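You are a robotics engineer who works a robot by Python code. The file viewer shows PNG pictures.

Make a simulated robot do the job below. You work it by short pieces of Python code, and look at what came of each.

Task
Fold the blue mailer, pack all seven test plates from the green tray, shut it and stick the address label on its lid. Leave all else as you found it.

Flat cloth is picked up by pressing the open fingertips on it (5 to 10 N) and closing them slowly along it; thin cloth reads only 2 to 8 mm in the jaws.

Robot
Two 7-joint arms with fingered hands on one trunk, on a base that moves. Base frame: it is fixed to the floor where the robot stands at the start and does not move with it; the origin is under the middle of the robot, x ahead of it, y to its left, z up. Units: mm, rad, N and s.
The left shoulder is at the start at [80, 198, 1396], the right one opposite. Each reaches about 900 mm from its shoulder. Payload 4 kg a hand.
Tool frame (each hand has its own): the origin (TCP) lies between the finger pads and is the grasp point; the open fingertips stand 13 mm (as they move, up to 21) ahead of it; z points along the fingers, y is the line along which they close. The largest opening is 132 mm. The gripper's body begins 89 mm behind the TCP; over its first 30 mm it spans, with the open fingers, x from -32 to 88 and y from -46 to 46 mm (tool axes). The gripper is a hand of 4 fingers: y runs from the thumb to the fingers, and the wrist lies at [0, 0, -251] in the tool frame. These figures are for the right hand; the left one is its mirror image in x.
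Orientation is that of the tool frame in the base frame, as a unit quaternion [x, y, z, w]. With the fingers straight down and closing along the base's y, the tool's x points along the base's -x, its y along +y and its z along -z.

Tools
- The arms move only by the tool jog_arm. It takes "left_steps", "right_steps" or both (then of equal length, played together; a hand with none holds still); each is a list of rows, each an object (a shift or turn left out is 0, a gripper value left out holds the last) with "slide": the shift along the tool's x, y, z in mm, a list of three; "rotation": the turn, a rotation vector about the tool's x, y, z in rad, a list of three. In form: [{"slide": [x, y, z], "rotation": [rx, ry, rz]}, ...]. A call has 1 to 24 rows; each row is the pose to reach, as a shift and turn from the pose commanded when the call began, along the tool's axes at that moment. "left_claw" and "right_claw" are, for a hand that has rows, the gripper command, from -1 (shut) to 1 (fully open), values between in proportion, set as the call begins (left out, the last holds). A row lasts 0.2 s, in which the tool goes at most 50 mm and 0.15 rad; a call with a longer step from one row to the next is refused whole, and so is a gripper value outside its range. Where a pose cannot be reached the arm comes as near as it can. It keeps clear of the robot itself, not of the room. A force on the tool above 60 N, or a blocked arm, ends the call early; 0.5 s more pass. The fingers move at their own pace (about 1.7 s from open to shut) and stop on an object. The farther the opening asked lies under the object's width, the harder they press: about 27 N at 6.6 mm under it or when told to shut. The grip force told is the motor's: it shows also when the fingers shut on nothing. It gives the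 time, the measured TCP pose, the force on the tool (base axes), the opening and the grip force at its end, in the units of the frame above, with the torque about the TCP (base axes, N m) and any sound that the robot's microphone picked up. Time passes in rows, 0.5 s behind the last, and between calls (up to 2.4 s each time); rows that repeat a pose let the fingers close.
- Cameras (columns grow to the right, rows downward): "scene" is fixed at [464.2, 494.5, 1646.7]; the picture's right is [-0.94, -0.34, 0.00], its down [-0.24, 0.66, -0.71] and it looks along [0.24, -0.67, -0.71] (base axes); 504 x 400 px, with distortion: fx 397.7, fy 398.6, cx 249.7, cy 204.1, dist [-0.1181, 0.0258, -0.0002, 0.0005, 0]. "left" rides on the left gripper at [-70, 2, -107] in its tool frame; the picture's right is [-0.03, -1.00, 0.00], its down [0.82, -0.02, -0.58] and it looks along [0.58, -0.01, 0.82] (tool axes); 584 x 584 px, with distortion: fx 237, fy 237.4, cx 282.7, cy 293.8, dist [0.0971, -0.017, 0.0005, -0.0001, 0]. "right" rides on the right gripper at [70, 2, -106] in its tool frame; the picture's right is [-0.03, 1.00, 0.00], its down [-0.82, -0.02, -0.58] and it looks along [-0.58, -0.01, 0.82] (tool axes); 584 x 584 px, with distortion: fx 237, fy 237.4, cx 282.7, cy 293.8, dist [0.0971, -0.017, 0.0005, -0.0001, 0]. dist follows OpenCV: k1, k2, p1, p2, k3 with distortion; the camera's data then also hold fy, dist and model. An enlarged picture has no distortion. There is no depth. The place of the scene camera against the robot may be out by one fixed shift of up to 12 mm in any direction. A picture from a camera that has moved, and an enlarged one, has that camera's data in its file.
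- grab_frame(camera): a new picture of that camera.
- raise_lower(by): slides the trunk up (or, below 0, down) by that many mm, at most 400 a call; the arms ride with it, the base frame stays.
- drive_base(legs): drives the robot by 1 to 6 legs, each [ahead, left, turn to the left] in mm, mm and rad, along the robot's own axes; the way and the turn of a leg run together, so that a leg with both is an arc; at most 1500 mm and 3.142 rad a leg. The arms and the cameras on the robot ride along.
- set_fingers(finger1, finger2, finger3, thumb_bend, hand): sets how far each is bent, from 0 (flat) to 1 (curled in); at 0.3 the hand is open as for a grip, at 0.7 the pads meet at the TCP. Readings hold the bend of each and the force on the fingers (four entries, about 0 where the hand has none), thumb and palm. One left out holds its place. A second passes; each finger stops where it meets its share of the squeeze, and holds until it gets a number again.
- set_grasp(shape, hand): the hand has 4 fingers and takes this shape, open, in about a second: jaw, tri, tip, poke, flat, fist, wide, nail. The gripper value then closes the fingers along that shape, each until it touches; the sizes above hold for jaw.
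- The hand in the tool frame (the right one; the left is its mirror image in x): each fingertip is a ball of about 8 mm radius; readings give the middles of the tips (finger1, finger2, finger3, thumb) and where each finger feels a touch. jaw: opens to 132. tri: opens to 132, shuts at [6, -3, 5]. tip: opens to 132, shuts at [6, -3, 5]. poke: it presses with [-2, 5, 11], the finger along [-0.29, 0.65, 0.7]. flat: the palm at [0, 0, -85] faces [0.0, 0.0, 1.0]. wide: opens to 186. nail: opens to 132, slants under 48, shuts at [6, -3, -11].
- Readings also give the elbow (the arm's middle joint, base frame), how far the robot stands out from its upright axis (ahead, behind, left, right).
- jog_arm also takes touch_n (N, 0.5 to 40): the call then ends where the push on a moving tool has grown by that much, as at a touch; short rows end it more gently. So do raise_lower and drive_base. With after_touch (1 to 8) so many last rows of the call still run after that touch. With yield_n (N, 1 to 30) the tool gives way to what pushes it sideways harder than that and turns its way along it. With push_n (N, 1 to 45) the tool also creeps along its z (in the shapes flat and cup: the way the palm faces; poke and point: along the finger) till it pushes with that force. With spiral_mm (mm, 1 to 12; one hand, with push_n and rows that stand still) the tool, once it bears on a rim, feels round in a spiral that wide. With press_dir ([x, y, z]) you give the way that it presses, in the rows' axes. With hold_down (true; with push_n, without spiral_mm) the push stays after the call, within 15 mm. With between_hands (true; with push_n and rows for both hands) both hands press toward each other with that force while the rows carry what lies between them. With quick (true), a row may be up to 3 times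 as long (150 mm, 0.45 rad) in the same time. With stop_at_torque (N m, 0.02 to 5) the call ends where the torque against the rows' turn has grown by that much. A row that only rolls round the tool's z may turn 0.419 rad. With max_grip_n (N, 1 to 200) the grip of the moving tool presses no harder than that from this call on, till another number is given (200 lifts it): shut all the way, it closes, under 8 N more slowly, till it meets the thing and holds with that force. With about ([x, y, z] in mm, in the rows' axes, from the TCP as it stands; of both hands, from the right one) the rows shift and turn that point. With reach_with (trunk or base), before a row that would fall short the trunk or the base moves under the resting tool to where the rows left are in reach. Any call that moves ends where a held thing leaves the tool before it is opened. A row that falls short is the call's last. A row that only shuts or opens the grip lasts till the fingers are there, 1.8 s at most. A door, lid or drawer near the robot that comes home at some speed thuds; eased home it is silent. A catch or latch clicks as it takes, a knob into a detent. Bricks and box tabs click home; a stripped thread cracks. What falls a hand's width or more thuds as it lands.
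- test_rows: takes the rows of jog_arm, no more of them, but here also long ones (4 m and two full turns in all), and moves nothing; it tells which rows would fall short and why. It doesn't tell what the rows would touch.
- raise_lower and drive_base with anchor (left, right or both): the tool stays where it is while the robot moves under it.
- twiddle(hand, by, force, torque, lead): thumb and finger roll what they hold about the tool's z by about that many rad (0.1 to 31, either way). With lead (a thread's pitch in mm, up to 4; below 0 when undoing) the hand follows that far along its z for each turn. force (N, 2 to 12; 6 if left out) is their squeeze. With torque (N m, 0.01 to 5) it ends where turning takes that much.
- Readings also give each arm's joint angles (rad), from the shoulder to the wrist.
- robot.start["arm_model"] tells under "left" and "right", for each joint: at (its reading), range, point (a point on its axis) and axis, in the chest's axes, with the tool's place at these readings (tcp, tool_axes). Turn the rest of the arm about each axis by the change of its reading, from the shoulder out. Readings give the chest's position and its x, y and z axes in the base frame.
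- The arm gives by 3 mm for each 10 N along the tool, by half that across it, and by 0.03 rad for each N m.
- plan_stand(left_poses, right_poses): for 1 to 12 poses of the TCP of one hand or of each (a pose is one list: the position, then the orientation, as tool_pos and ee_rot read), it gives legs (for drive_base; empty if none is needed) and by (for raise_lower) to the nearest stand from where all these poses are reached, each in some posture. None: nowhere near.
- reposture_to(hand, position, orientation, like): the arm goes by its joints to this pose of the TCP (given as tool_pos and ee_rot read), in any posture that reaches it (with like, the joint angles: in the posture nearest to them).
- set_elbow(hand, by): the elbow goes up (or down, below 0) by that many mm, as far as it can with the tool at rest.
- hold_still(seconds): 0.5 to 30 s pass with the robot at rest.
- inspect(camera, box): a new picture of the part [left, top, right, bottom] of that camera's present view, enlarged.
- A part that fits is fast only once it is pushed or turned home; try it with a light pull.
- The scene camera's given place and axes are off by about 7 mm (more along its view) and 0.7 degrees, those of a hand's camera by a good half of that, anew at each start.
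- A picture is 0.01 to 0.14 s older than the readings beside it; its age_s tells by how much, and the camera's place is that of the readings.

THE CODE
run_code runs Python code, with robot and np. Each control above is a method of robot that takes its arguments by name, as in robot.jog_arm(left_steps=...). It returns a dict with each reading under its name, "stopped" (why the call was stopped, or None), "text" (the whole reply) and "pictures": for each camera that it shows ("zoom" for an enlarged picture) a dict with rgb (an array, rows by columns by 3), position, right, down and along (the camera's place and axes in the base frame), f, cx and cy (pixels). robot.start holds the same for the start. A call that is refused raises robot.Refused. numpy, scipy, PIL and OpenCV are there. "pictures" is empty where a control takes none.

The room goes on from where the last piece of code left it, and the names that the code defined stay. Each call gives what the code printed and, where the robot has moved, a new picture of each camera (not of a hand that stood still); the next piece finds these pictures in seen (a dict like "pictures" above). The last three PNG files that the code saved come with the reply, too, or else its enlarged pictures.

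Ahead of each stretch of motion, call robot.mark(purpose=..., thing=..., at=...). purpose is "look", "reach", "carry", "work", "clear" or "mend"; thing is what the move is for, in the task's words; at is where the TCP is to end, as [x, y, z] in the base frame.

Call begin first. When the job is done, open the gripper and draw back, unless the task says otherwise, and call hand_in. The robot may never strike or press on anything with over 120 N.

Request:
begin()

```text
The code runs in /workdir/runs/start0.
time: 0.0
left_tool_pos: [385.8, 41.6, 987.1]
left_ee_rot: [-0.001, 1.0, -0.001, -0.001]
left_force: [0.0, -0.2, 0.5]
left_moment: [0.0, 0.0, 0.0]
left_opening: 131.8
left_gripper_force: 0.1
left_shape: jaw
left_bend: [0.3, 0.3, 0.3, 0.3]
left_finger forces: [0.0, 0.0, 0.0, 0.0, 0.0, 0.1]
left_fingertips: [[-18.2, 73.8, 5.4], [17.6, 73.8, 5.1], [17.9, -74.1, 5.2], [-18.8, -73.4, 5.4]]
left_joint angles: [-0.471, -0.461, 1.1, 1.403, 1.909, 2.793, -2.332]
left_elbow: [127.6, 168.3, 1127.2]
right_tool_pos: [341.0, -308.7, 987.5]
right_ee_rot: [0.0, 1.0, 0.0, 0.0]
right_force: [1.0, -0.5, -0.4]
right_moment: [-0.02, -0.02, 0.0]
right_opening: 132.2
right_gripper_force: 0.0
right_shape: jaw
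right_bend: [0.3, 0.3, 0.3, 0.3]
right_finger forces: [0.0, 0.0, 0.0, 0.0, 0.0, 0.0]
right_fingertips: [[18.0, 73.7, 5.0], [-18.3, 74.0, 4.7], [-18.0, -73.3, 4.8], [18.8, -74.4, 4.4]]
right_joint angles: [0.401, -0.73, 1.175, 1.59, 1.936, 2.765, -0.037]
right_elbow: [74.5, -196.6, 1135.2]
trunk travel left (down, up): [-805.0, 35.0]
robot x, y, heading: [1.0, -0.4, -0.004]
stands out: [481.0, 275.0, 307.0, 391.0]
chest position: [1.2, -1.6, 1396.5]
chest axes: [[1.0, 0.0, -0.0011], [0.0, 1.0, 0.0005], [0.0011, -0.0005, 1.0]]
at 0 s; pictures: scene, right, left
```

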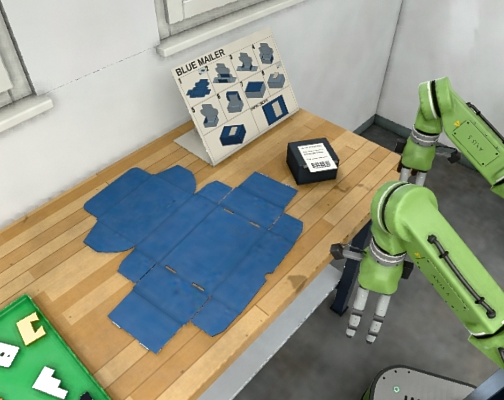

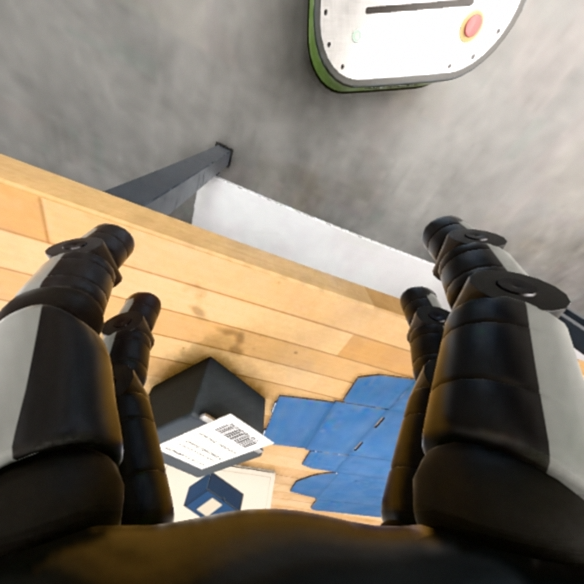

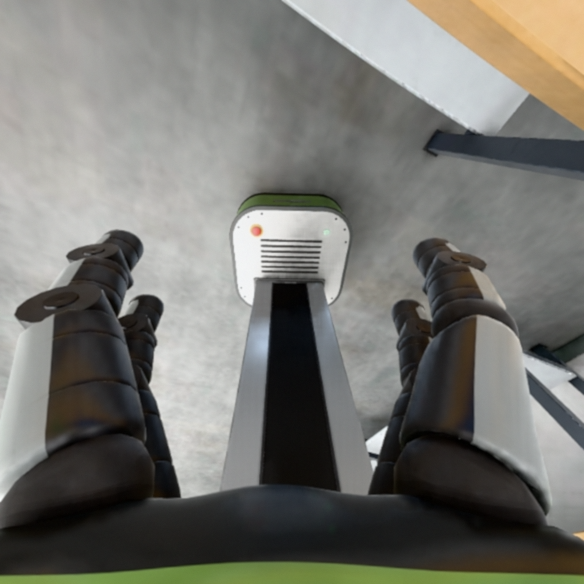

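```python
import json
from PIL import Image
print(robot.start.keys())
for k,v in robot.start.items():
    if k not in('pictures','text'): print(k, v)
for c,p in robot.start['pictures'].items():
    print(c,{k:v for k,v in p.items() if k!='rgb'})
r=robot.inspect(camera='scene',box=[165,25,305,170])
p=r['pictures']['zoom']; print(p['rgb'].shape,{k:v for k,v in p.items() if k!='rgb'})
Image.fromarray(p['rgb']).save('card.png')
```

```text
dict_keys(['stopped', 'text', 'time', 'left_tool_pos', 'left_ee_rot', 'left_force', 'left_moment', 'left_opening', 'left_gripper_force', 'left_shape', 'left_bend', 'left_finger forces', 'left_fingertips', 'left_joint angles', 'left_elbow', 'right_tool_pos', 'right_ee_rot', 'right_force', 'right_moment', 'right_opening', 'right_gripper_force', 'right_shape', 'right_bend', 'right_finger forces', 'right_fingertips', 'right_joint angles', 'right_elbow', 'trunk travel left (down, up)', 'robot x, y, heading', 'stands out', 'chest position', 'chest axes', 'pictures', 'arm_model'])
stopped None
time 0.0
left_tool_pos [385.8, 41.6, 987.1]
left_ee_rot [-0.001, 1.0, -0.001, -0.001]
left_force [0.0, -0.2, 0.5]
left_moment [0.0, 0.0, 0.0]
left_opening 131.8
left_gripper_force 0.1
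left_shape jaw
left_bend [0.3, 0.3, 0.3, 0.3]
left_finger forces [0.0, 0.0, 0.0, 0.0, 0.0, 0.1]
left_fingertips [[-18.2, 73.8, 5.4], [17.6, 73.8, 5.1], [17.9, -74.1, 5.2], [-18.8, -73.4, 5.4]]
left_joint angles [-0.471, -0.461, 1.1, 1.403, 1.909, 2.793, -2.332]
left_elbow [127.6, 168.3, 1127.2]
right_tool_pos [341.0, -308.7, 987.5]
right_ee_rot [0.0, 1.0, 0.0, 0.0]
right_force [1.0, -0.5, -0.4]
right_moment [-0.02, -0.02, 0.0]
right_opening 132.2
right_gripper_force 0.0
right_shape jaw
right_bend [0.3, 0.3, 0.3, 0.3]
right_finger forces [0.0, 0.0, 0.0, 0.0, 0.0, 0.0]
right_fingertips [[18.0, 73.7, 5.0], [-18.3, 74.0, 4.7], [-18.0, -73.3, 4.8], [18.8, -74.4, 4.4]]
right_joint angles [0.401, -0.73, 1.175, 1.59, 1.936, 2.765, -0.037]
right_elbow [74.5, -196.6, 1135.2]
trunk travel left (down, up) [-805.0, 35.0]
robot x, y, heading [1.0, -0.4, -0.004]
stands out [481.0, 275.0, 307.0, 391.0]
chest position [1.2, -1.6, 1396.5]
chest axes [[1.0, 0.0, -0.0011], [0.0, 1.0, 0.0005], [0.0011, -0.0005, 1.0]]
arm_model {'left': {'at': [-0.47072, -0.46024, 1.09921, 1.40394, 1.90956, 2.7927, -2.33211], 'range': [[-1.8675, 1.8675], [-1.15192, 2.16421], [-0.45379, 1.65806], [0.03491, 2.56563], [-2.86234, 2.86234], [-2.86234, 2.86234], [-3.00197, 3.00197]], 'point': [[78.4, 198.2, 100.2], [78.5, 198.2, 0.1], [12.2, 232.0, -150.4], [127.3, 173.4, -263.6], [219.4, 126.5, -251.2], [384.0, 42.7, -156.6], [384.1, 42.7, -226.6]], 'axis': [[-0.0011, 0.0005, 1.0], [-0.4536, -0.8912, -0.0001], [-0.4536, -0.8912, -0.0001], [-0.4536, -0.8912, -0.0001], [-0.7933, 0.4037, -0.4558], [-0.598, 0.6272, 0.499], [-0.0013, 0.0006, 1.0]], 'slides': [False, False, False, False, False, False, False], 'tcp': [384.3, 42.6, -407.9], 'tool_axes': [[-1.0, 0.0001, -0.0013], [0.0001, 1.0, -0.0006], [0.0013, -0.0006, -1.0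]]}, 'right': {'at': [0.40108, -0.72937, 1.17408, 1.58982, 1.93557, 2.76443, -0.0363], 'range': [[-1.8675, 1.8675], [-1.15192, 2.16421], [-0.45379, 1.65806], [0.03491, 2.56563], [-2.86234, 2.86234], [-2.86234, 2.86234], [-3.00197, 3.00197]], 'point': [[78.4, -196.8, 100.4], [78.5, -196.9, 0.3], [-24.4, -153.2, -125.0], [72.2, -194.2, -261.0], [167.4, -234.6, -249.4], [338.2, -307.0, -156.4], [338.3, -307.0, -226.4]], 'axis': [[0.0011, -0.0005, -1.0], [-0.3904, -0.9207, 0.0], [-0.3904, -0.9207, 0.0], [-0.3904, -0.9207, 0.0], [0.8229, -0.3489, 0.4484], [0.8661, -0.0317, -0.4988], [0.0016, -0.0005, -1.0]], 'slides': [False, False, False, False, False, False, False], 'tcp': [338.5, -307.1, -407.7], 'tool_axes': [[-1.0, 0.0001, -0.0016], [0.0001, 1.0, -0.0005], [0.0016, -0.0005, -1.0]]}}
scene {'position': array([ 464.2,  494.5, 1646.7]), 'right': array([-0.9387, -0.3446,  0.    ]), 'down': array([-0.2432,  0.6624, -0.7086]), 'along': array([ 0.2442, -0.6652, -0.7056]), 'f': 397.7, 'cx': 249.7, 'cy': 204.1, 'fy': 398.6, 'dist': array([-0.1181,  0.0258, -0.0002,  0.0005,  0.    ]), 'model': 'radial', 'age_s': 0.027}
right {'position': array([ 271.9, -307.6, 1092.6]), 'right': array([0.0242, 0.9997, 0.001 ]), 'down': array([ 0.8158, -0.0203,  0.578 ]), 'along': array([ 0.5779, -0.0132, -0.816 ]), 'f': 237.0, 'cx': 282.7, 'cy': 293.8, 'fy': 237.4, 'dist': array([ 0.0971, -0.017 ,  0.0005, -0.0001,  0.    ]), 'model': 'radial', 'age_s': 0.046}
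left {'position': array([ 456.6,   44.3, 1092.3]), 'right': array([ 0.0248, -0.9997,  0.0014]), 'down': array([-0.816 , -0.0194,  0.5778]), 'along': array([-0.5775, -0.0154, -0.8162]), 'f': 237.0, 'cx': 282.7, 'cy': 293.8, 'fy': 237.4, 'dist': array([ 0.0971, -0.017 ,  0.0005, -0.0001,  0.    ]), 'model': 'radial', 'age_s': 0.016}
(396, 504, 3) {'position': array([ 464.2,  494.5, 1646.7]), 'right': array([-0.9387, -0.3446,  0.    ]), 'down': array([-0.2432,  0.6624, -0.7086]), 'along': array([ 0.2442, -0.6652, -0.7056]), 'f': 1048.8, 'cx': 292.3, 'cy': 485.2, 'age_s': 0.027}
at 0 s; pictures: card.png
```

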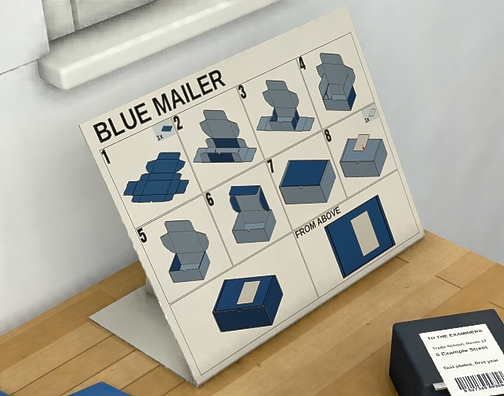

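```python
def zoom(cam,box,name,scale=2):
    r=robot.inspect(camera=cam,box=box)
    p=r['pictures']['zoom']
    im=Image.fromarray(p['rgb'])
    if scale!=1: im=im.resize((int(im.width*scale),int(im.height*scale)),Image.LANCZOS)
    im.save(name)
    return p
z1=zoom('scene',[180,55,245,110],'a.png')
z2=zoom('scene',[225,35,290,95],'b.png')
z3=zoom('scene',[190,90,250,150],'c.png')
```

```text
at 0 s; pictures: a.png, b.png, c.png
```

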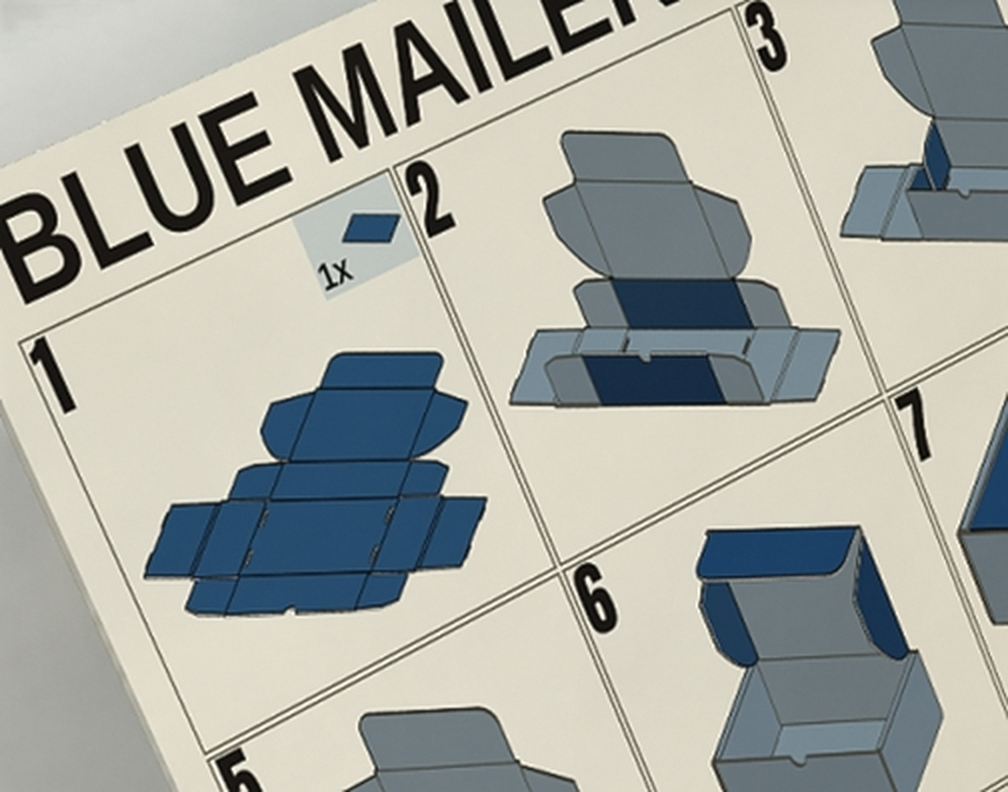

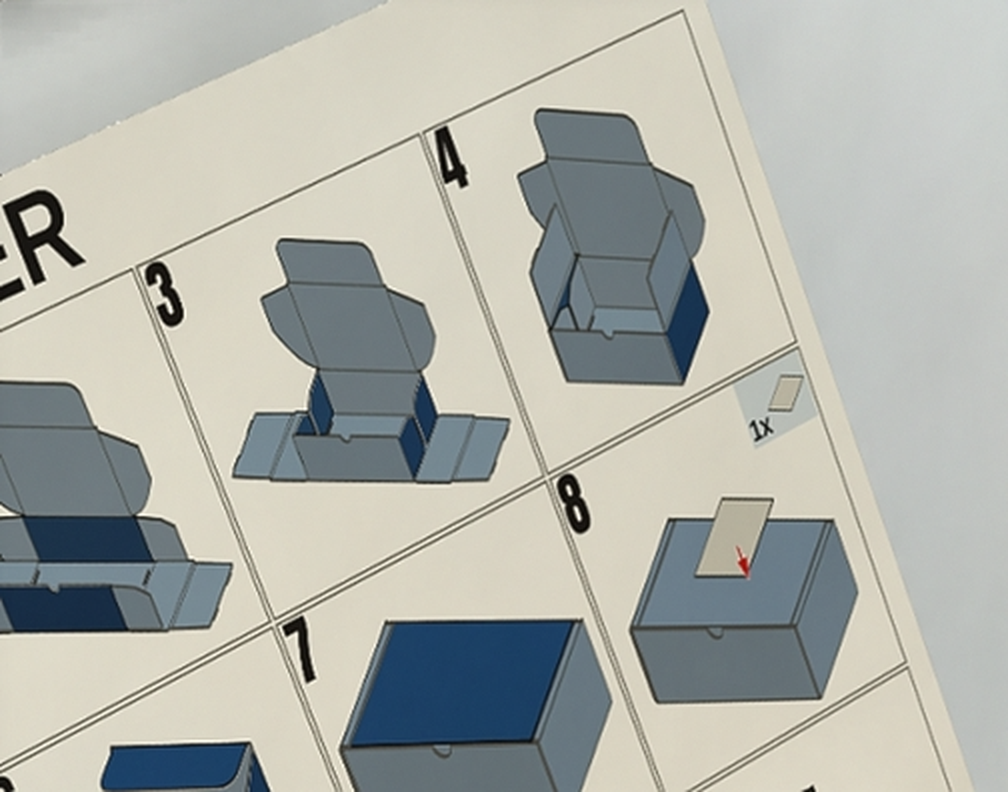

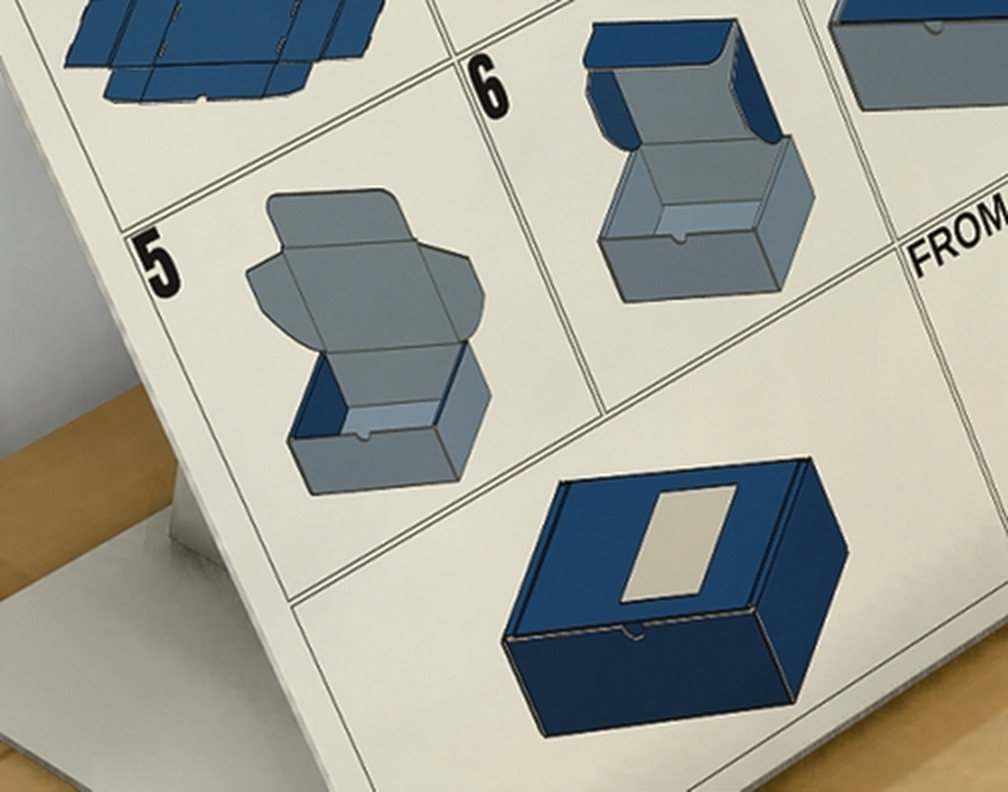

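```python
z4=zoom('scene',[70,155,320,360],'a.png',2.5)
z5=zoom('scene',[235,85,295,135],'b.png')
z6=zoom('scene',[0,280,140,400],'c.png')
```

```text
at 0 s; pictures: a.png, b.png, c.png
```

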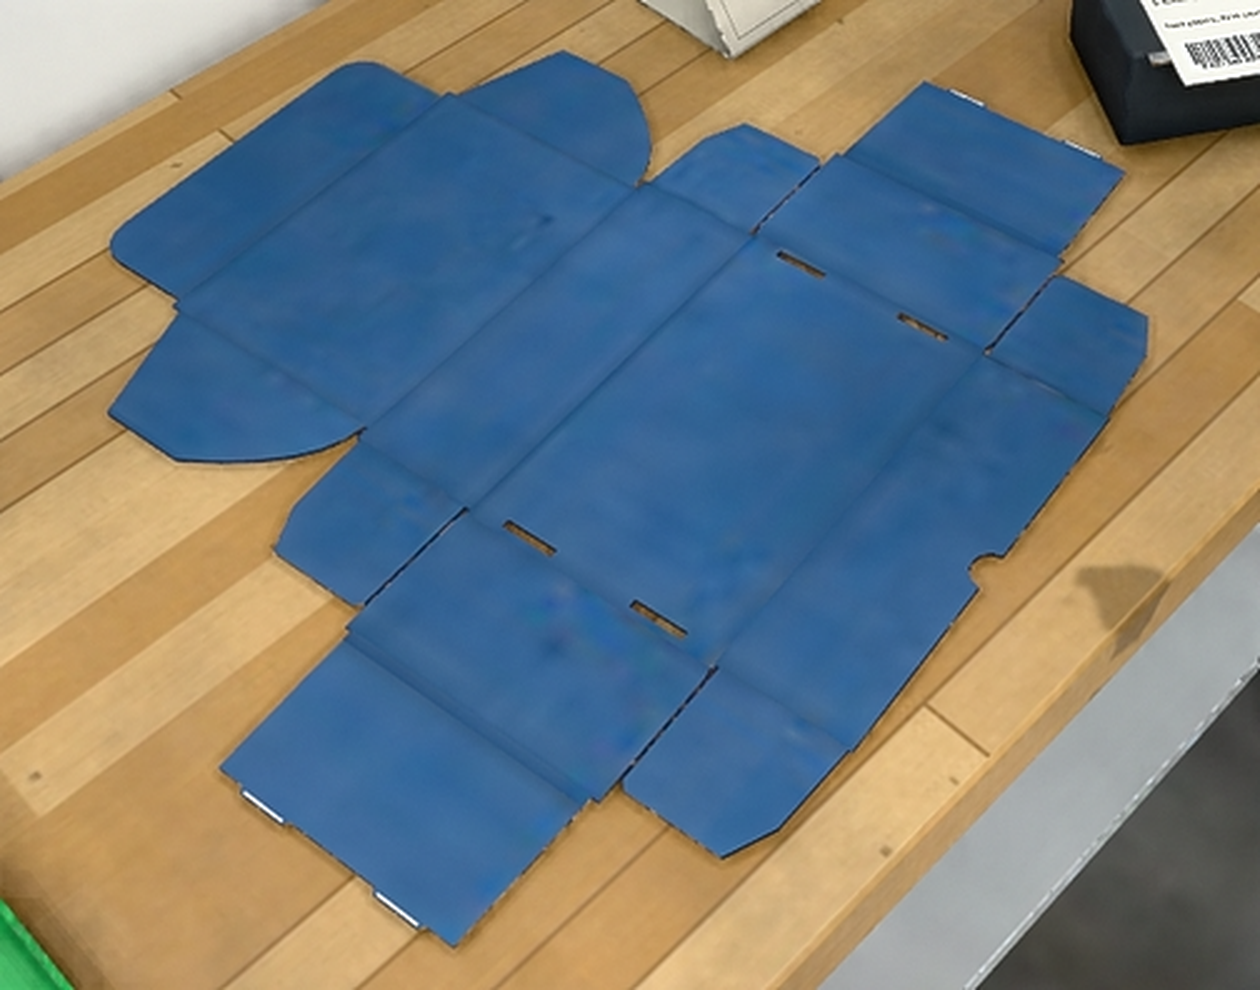

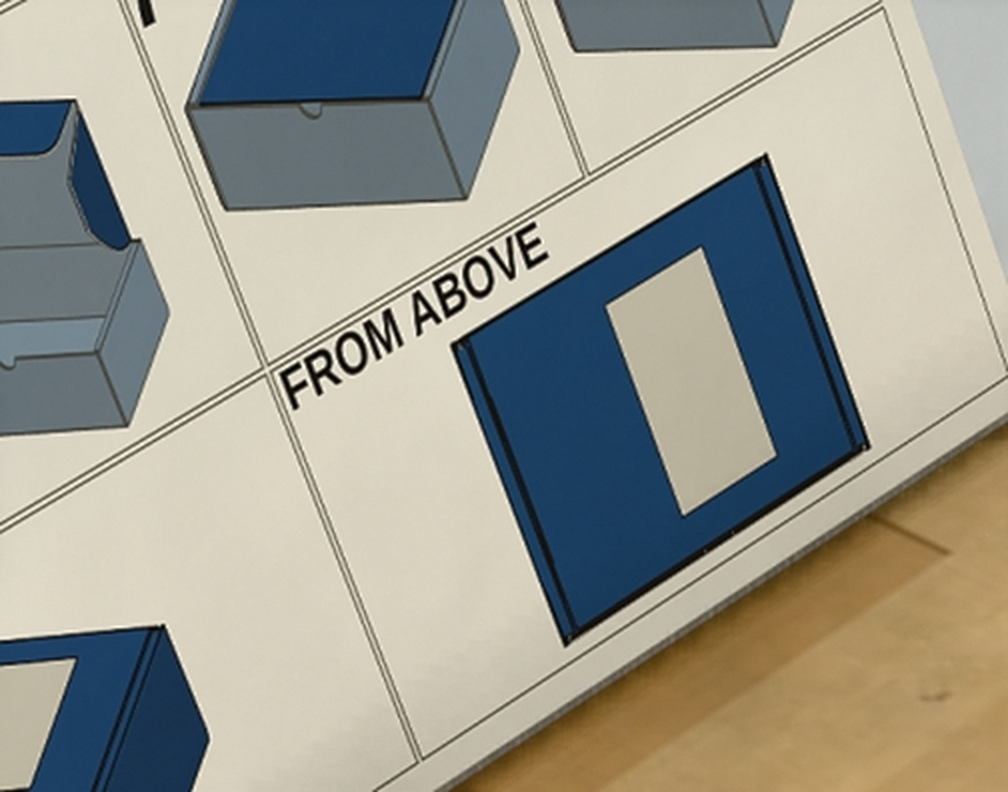

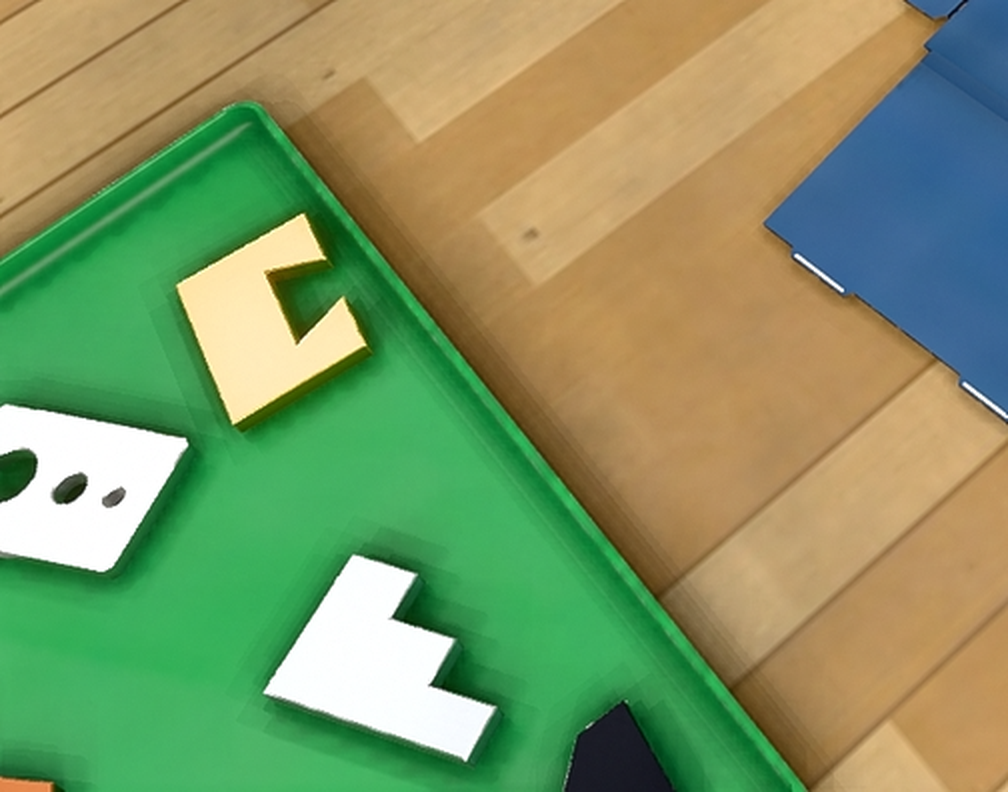

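```python
import cv2
from scipy.spatial.transform import Rotation as R
def ray(p,u,v):
    if 'dist' in p and p['dist'] is not None:
        K=np.array([[p['f'],0,p['cx']],[0,p.get('fy',p['f']),p['cy']],[0,0,1.]])
        xy=cv2.undistortPointsIter(np.array([[[u,v]]],float),K,np.array(p['dist'],float),None,None,(3,100,1e-9))[0,0]
    else:
        xy=((u-p['cx'])/p['f'],(v-p['cy'])/p.get('fy',p['f']))
    d=np.array(p['right'])*xy[0]+np.array(p['down'])*xy[1]+np.array(p['along'])
    return np.array(p['position'],float),d/np.linalg.norm(d)
def onz(p,u,v,z):
    o,d=ray(p,u,v); return o+d*(z-o[2])/d[2]
def proj(p,X):
    X=np.atleast_2d(np.array(X,float))-np.array(p['position'])
    c=np.stack([X@p['right'],X@p['down'],X@p['along']],1)
    x=c[:,0]/c[:,2];y=c[:,1]/c[:,2]
    if 'dist' in p and p['dist'] is not None:
        k1,k2,p1,p2,k3=p['dist'];r2=x*x+y*y;k=1+k1*r2+k2*r2*r2+k3*r2**3
        x,y=x*k+2*p1*x*y+p2*(r2+2*x*x),y*k+p1*(r2+2*y*y)+2*p2*x*y
    return np.stack([x*p['f']+p['cx'],y*p.get('fy',p['f'])+p['cy']],1)
def tri(rays):
    A=np.zeros((3,3));b=np.zeros(3)
    for o,d in rays:
        M=np.eye(3)-np.outer(d,d);A+=M;b+=M@o
    X=np.linalg.solve(A,b)
    return X,[np.linalg.norm(np.cross(X-o,d)) for o,d in rays]
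z7=zoom('right',[250,360,430,530],'a.png')
z8=zoom('right',[130,340,300,500],'b.png')
z9=zoom('scene',[280,130,345,190],'c.png')
print(z7['rgb'].shape,z4['rgb'].shape)
```

```text
(584, 584, 3) (396, 504, 3)
at 0 s; pictures: a.png, b.png, c.png
```

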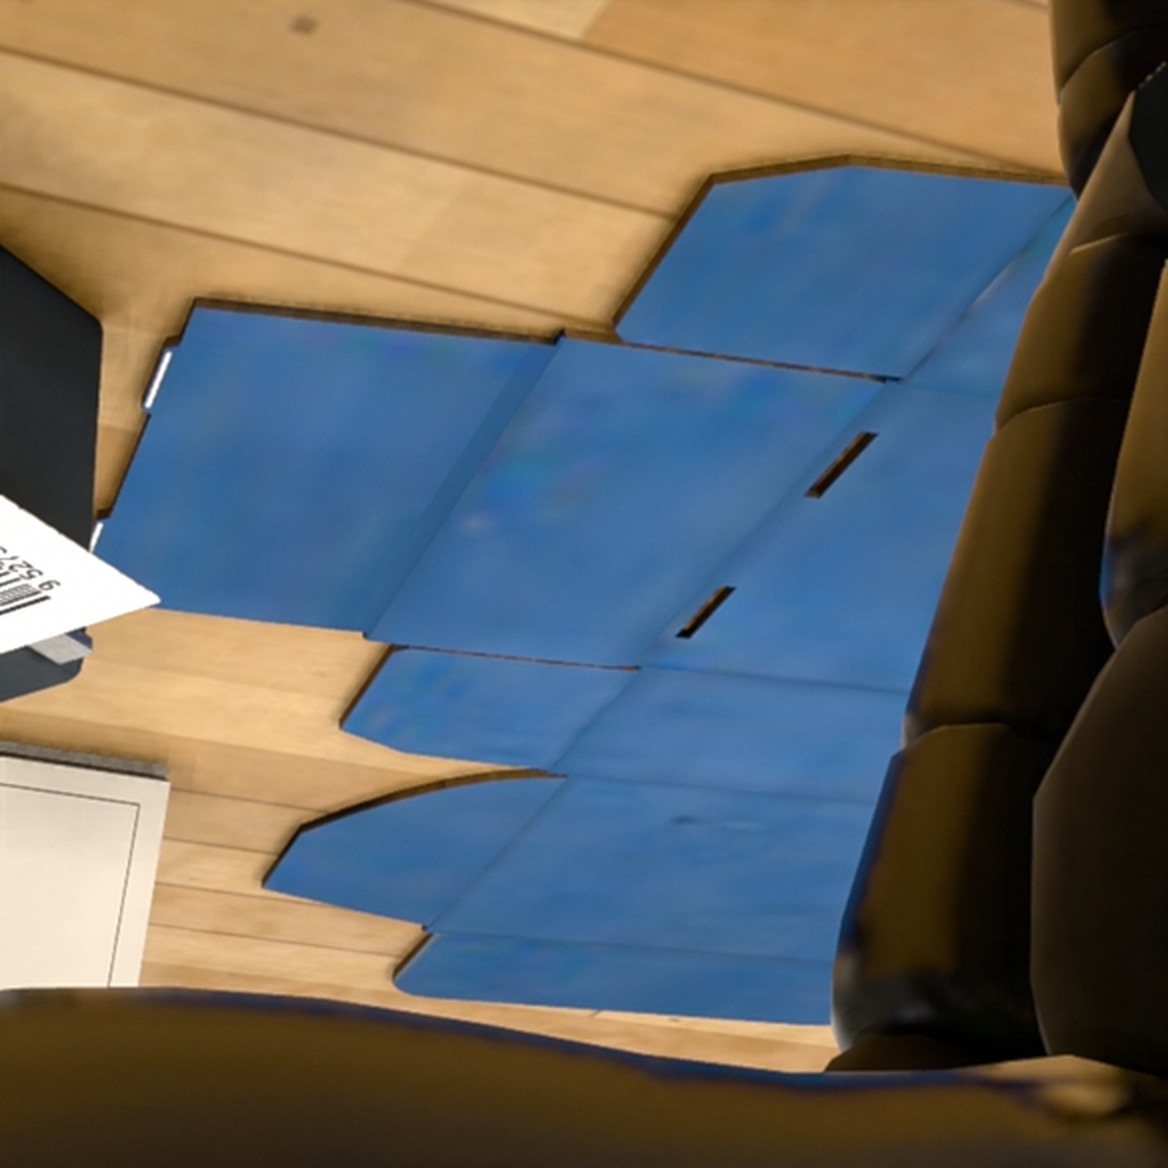

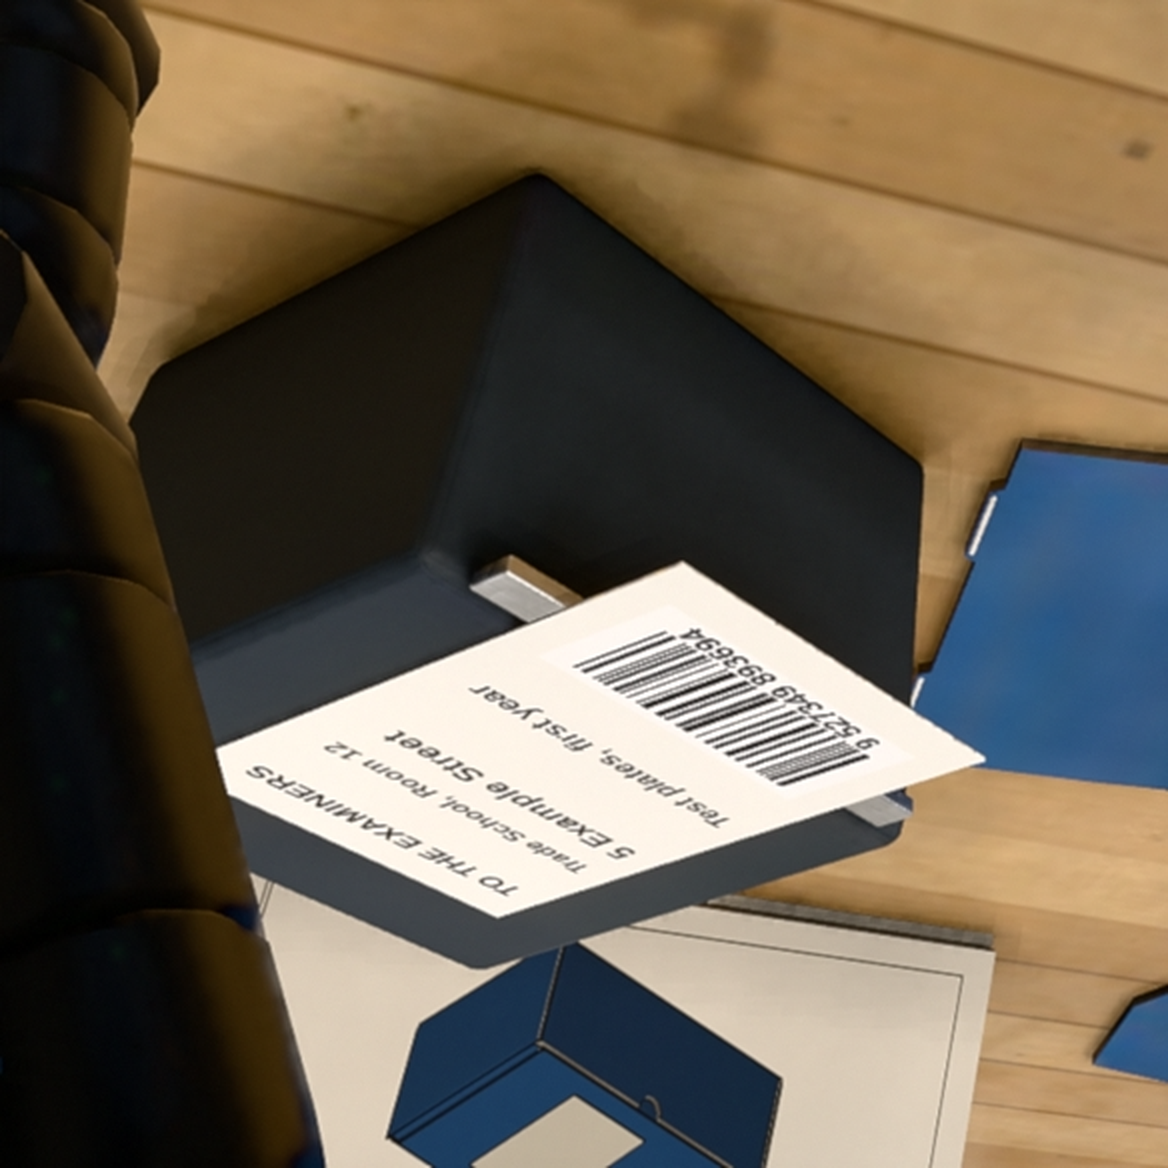

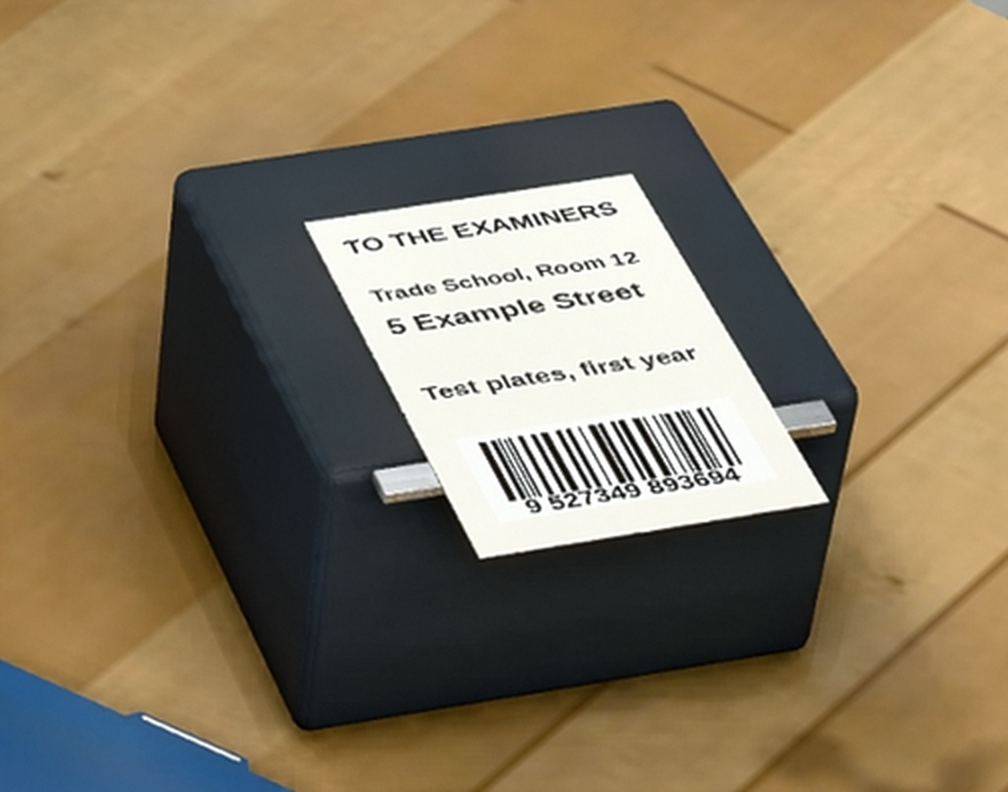

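```python
def S(u,v,s): return ((u+.5)/s-.5,(v+.5)/s-.5)
pairs=[((1125,173),(195,306)),((1059,277),(614,330)),((1148,317),(712,183)),((1146,357),(851,166)),((947,338),(870,434)),((779,253),(683,636)),((820,162),(393,648)),((745,124),(342,727)),((563,50),(264,886))]
for a,b in pairs:
    X,e=tri([ray(z4,*S(*a,2.5)),ray(z7,*S(*b,2))]);print(X.round(1),np.round(e,1))
print('label')
for a,b in [((305,222),(497,917)),((829,502),(682,562)),((479,558),(986,761)),((806,648),(538,174)),((303,728),(922,465))]:
    X,e=tri([ray(z9,*S(*a,2)),ray(z8,*S(*b,2))]);print(X.round(1),np.round(e,1))
```

```text
[ 618.1 -322.2  879.9] [2. 2.]
[ 629.8 -222.9  881. ] [2.6 2.6]
[ 573.2 -209.   881.8] [3.3 3.3]
[ 566.9 -180.1  882.1] [2.8 2.8]
[ 673.7 -154.   883.9] [2.8 2.8]
[ 787.4 -184.   882.9] [2.3 2.3]
[ 796.1 -268.1  880.5] [1.1 1.1]
[ 852.3 -282.7  881.2] [1.8 1.8]
[ 992.8 -308.6  881.1] [1.8 1.8]
label
[ 654.6 -426.1  955.1] [0.3 0.3]
[ 526.8 -370.7  953.9] [1. 1.]
[ 590.5 -326.2  955.6] [0.9 0.9]
[ 528.  -413.1  876.9] [2.1 2.1]
[ 625.9 -345.2  879.4] [2.5 2.5]
at 0 s; pictures: none, as the robot has not moved
```

```python
from PIL import ImageDraw
def ortho(ps,z,x0,x1,y0,y1,s=2.0,grid=50,frame=None):
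    # picture: up = +x, left = +y ; frame=(origin,angle) optional
    W=int((y1-y0)*s);H=int((x1-x0)*s)
    xs=x1-(np.arange(H)+.5)/s; ys=y1-(np.arange(W)+.5)/s
    XX,YY=np.meshgrid(xs,ys,indexing='ij')
    if frame is not None:
        o,a=frame; XX,YY=o[0]+np.cos(a)*XX-np.sin(a)*YY,o[1]+np.sin(a)*XX+np.cos(a)*YY
    P=np.stack([XX.ravel(),YY.ravel(),np.full(XX.size,z)],1)
    out=np.zeros((H,W,3),np.uint8)
    for p in ps:
        uv=proj(p,P).reshape(H,W,2).astype(np.float32)
        dep=((P-p['position'])@p['along']).reshape(H,W)
        rr=(np.linalg.norm(P-p['position'],axis=1)).reshape(H,W)
        h,w=p['rgb'].shape[:2]
        m=(uv[...,0]>1)&(uv[...,0]<w-2)&(uv[...,1]>1)&(uv[...,1]<h-2)&(dep>0.45*rr)
        im=cv2.remap(p['rgb'],uv[...,0],uv[...,1],cv2.INTER_CUBIC)
        out[m]=im[m]
    im=Image.fromarray(out);d=ImageDraw.Draw(im,'RGBA')
    if grid:
        for x in np.arange(np.ceil(x0/grid)*grid,x1,grid):
            v=(x1-x)*s;d.line([(0,v),(W,v)],fill=(255,255,0,70));d.text((2,v+1),str(int(x)),fill=(255,0,0,255))
        for y in np.arange(np.ceil(y0/grid)*grid,y1,grid):
            u=(y1-y)*s;d.line([(u,0),(u,H)],fill=(255,255,0,70));d.text((u+2,2),str(int(y)),fill=(255,0,0,255))
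    return im
def tiles(cam,box,n,m):
    l,t,r,b=box;ps=[]
    for i in range(n):
        for j in range(m):
            bx=[l+(r-l)*i/n-4,t+(b-t)*j/m-4,l+(r-l)*(i+1)/n+4,t+(b-t)*(j+1)/m+4]
            bx=[max(0,bx[0]),max(0,bx[1]),min(504 if cam=='scene' else 584,bx[2]),min(400 if cam=='scene' else 584,bx[3])]
            ps.append(robot.inspect(camera=cam,box=[int(v) for v in bx])['pictures']['zoom'])
    return ps
T0=tiles('scene',[70,150,330,365],3,3)
sc0=robot.start['pictures']['scene']
ortho([sc0],879,350,1250,-650,650,1.0,50).save('a.png')
ortho([sc0]+T0,881,500,1120,-400,300,1.8,50).save('b.png')
```

```text
at 0 s; pictures: a.png, b.png
```

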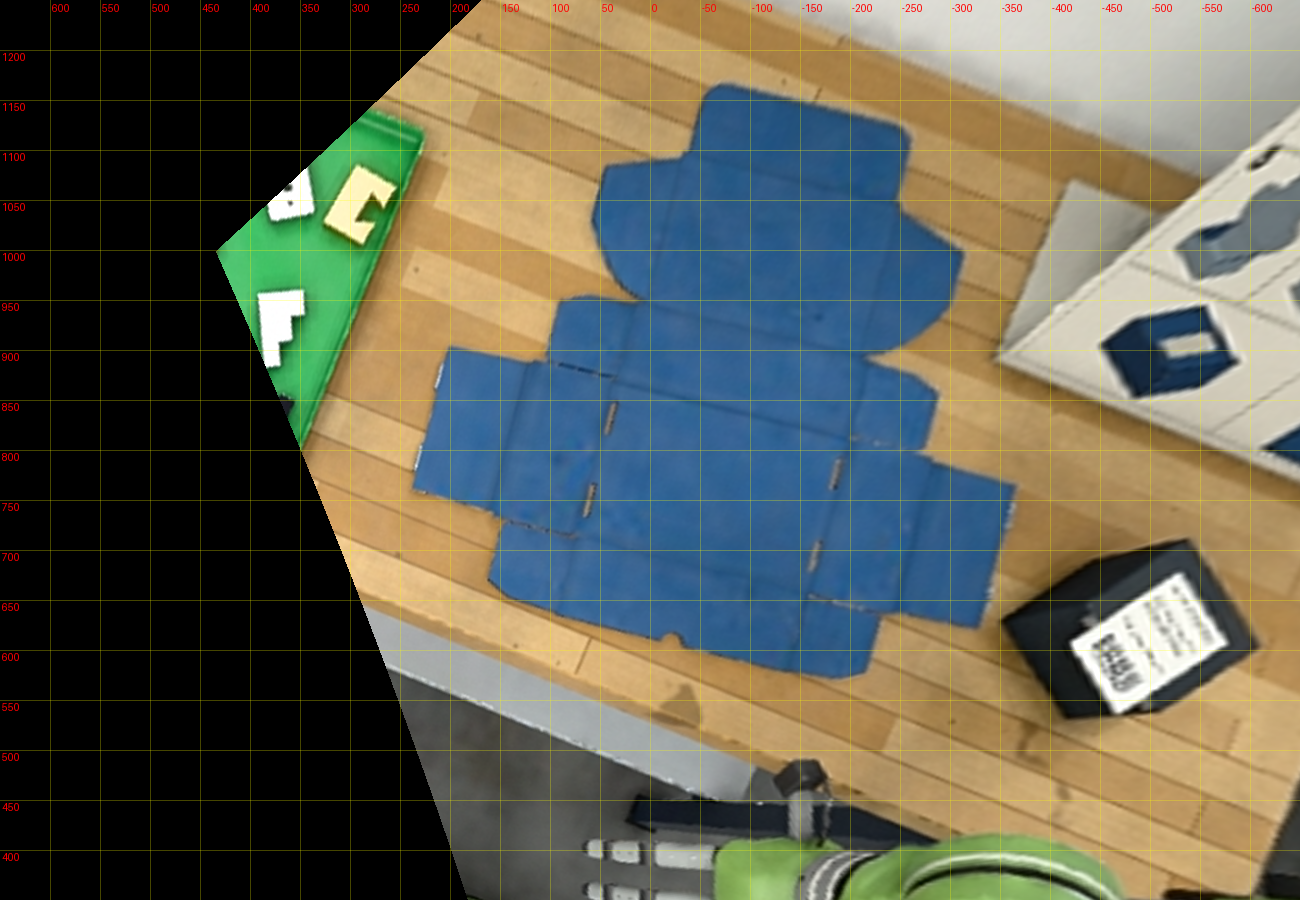

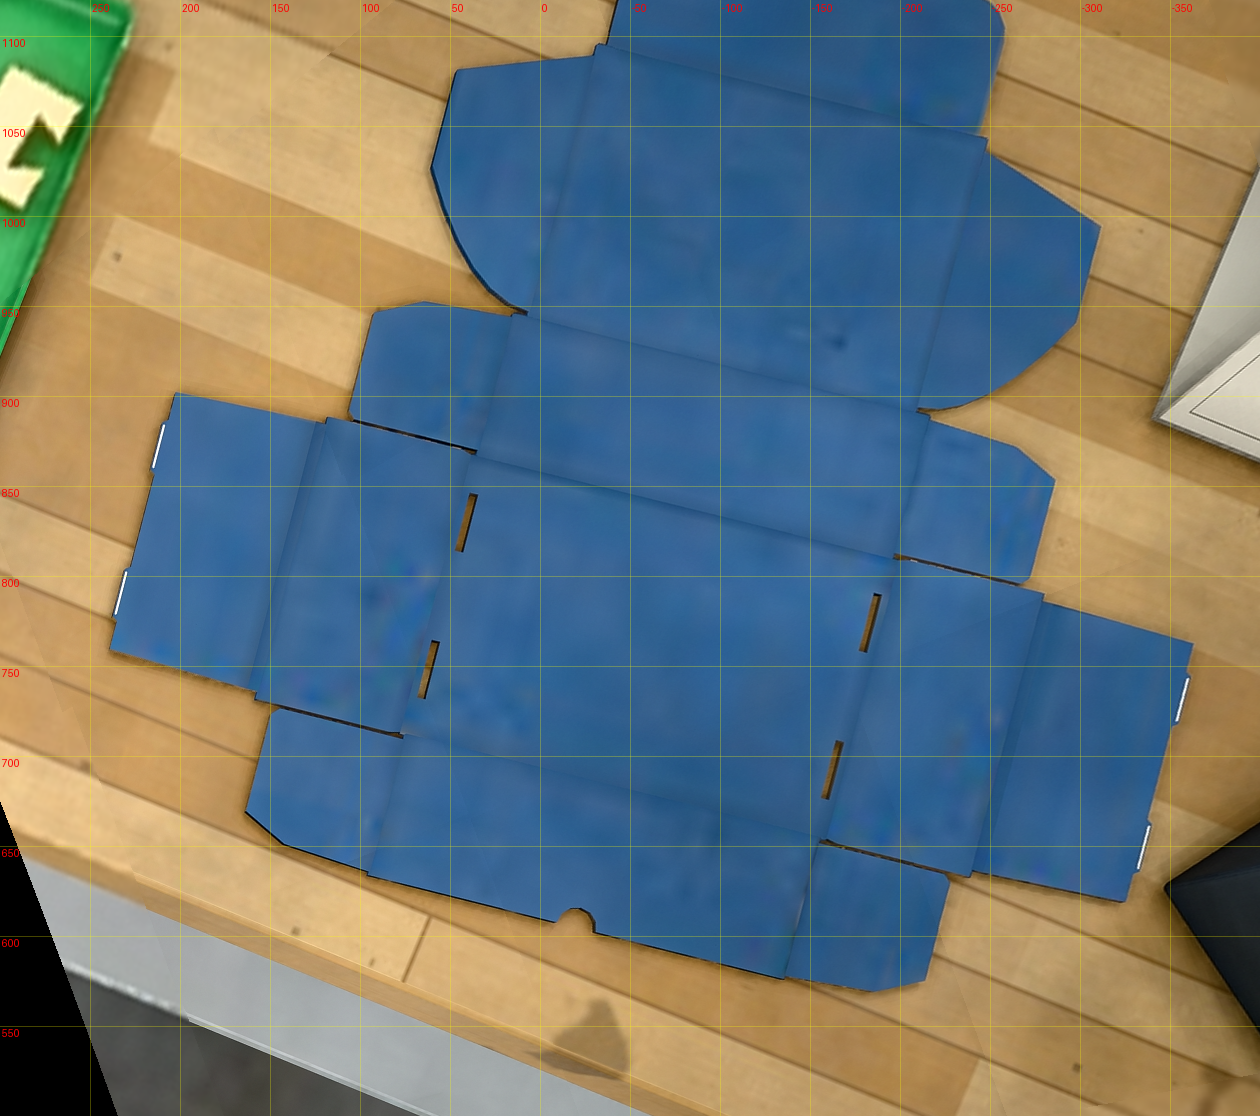

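```python
BF=(np.array([761.,-60.]),np.radians(-14.1))
ortho([sc0]+T0,881,-260,420,-330,330,1.9,20,BF).save('a.png')
ortho([sc0]+T0,881,-180,180,0,320,3.5,10,BF).save('b.png')
ortho([z7],881,-180,180,-320,0,3.5,10,BF).save('c.png')
```

```text
at 0 s; pictures: a.png, b.png, c.png
```

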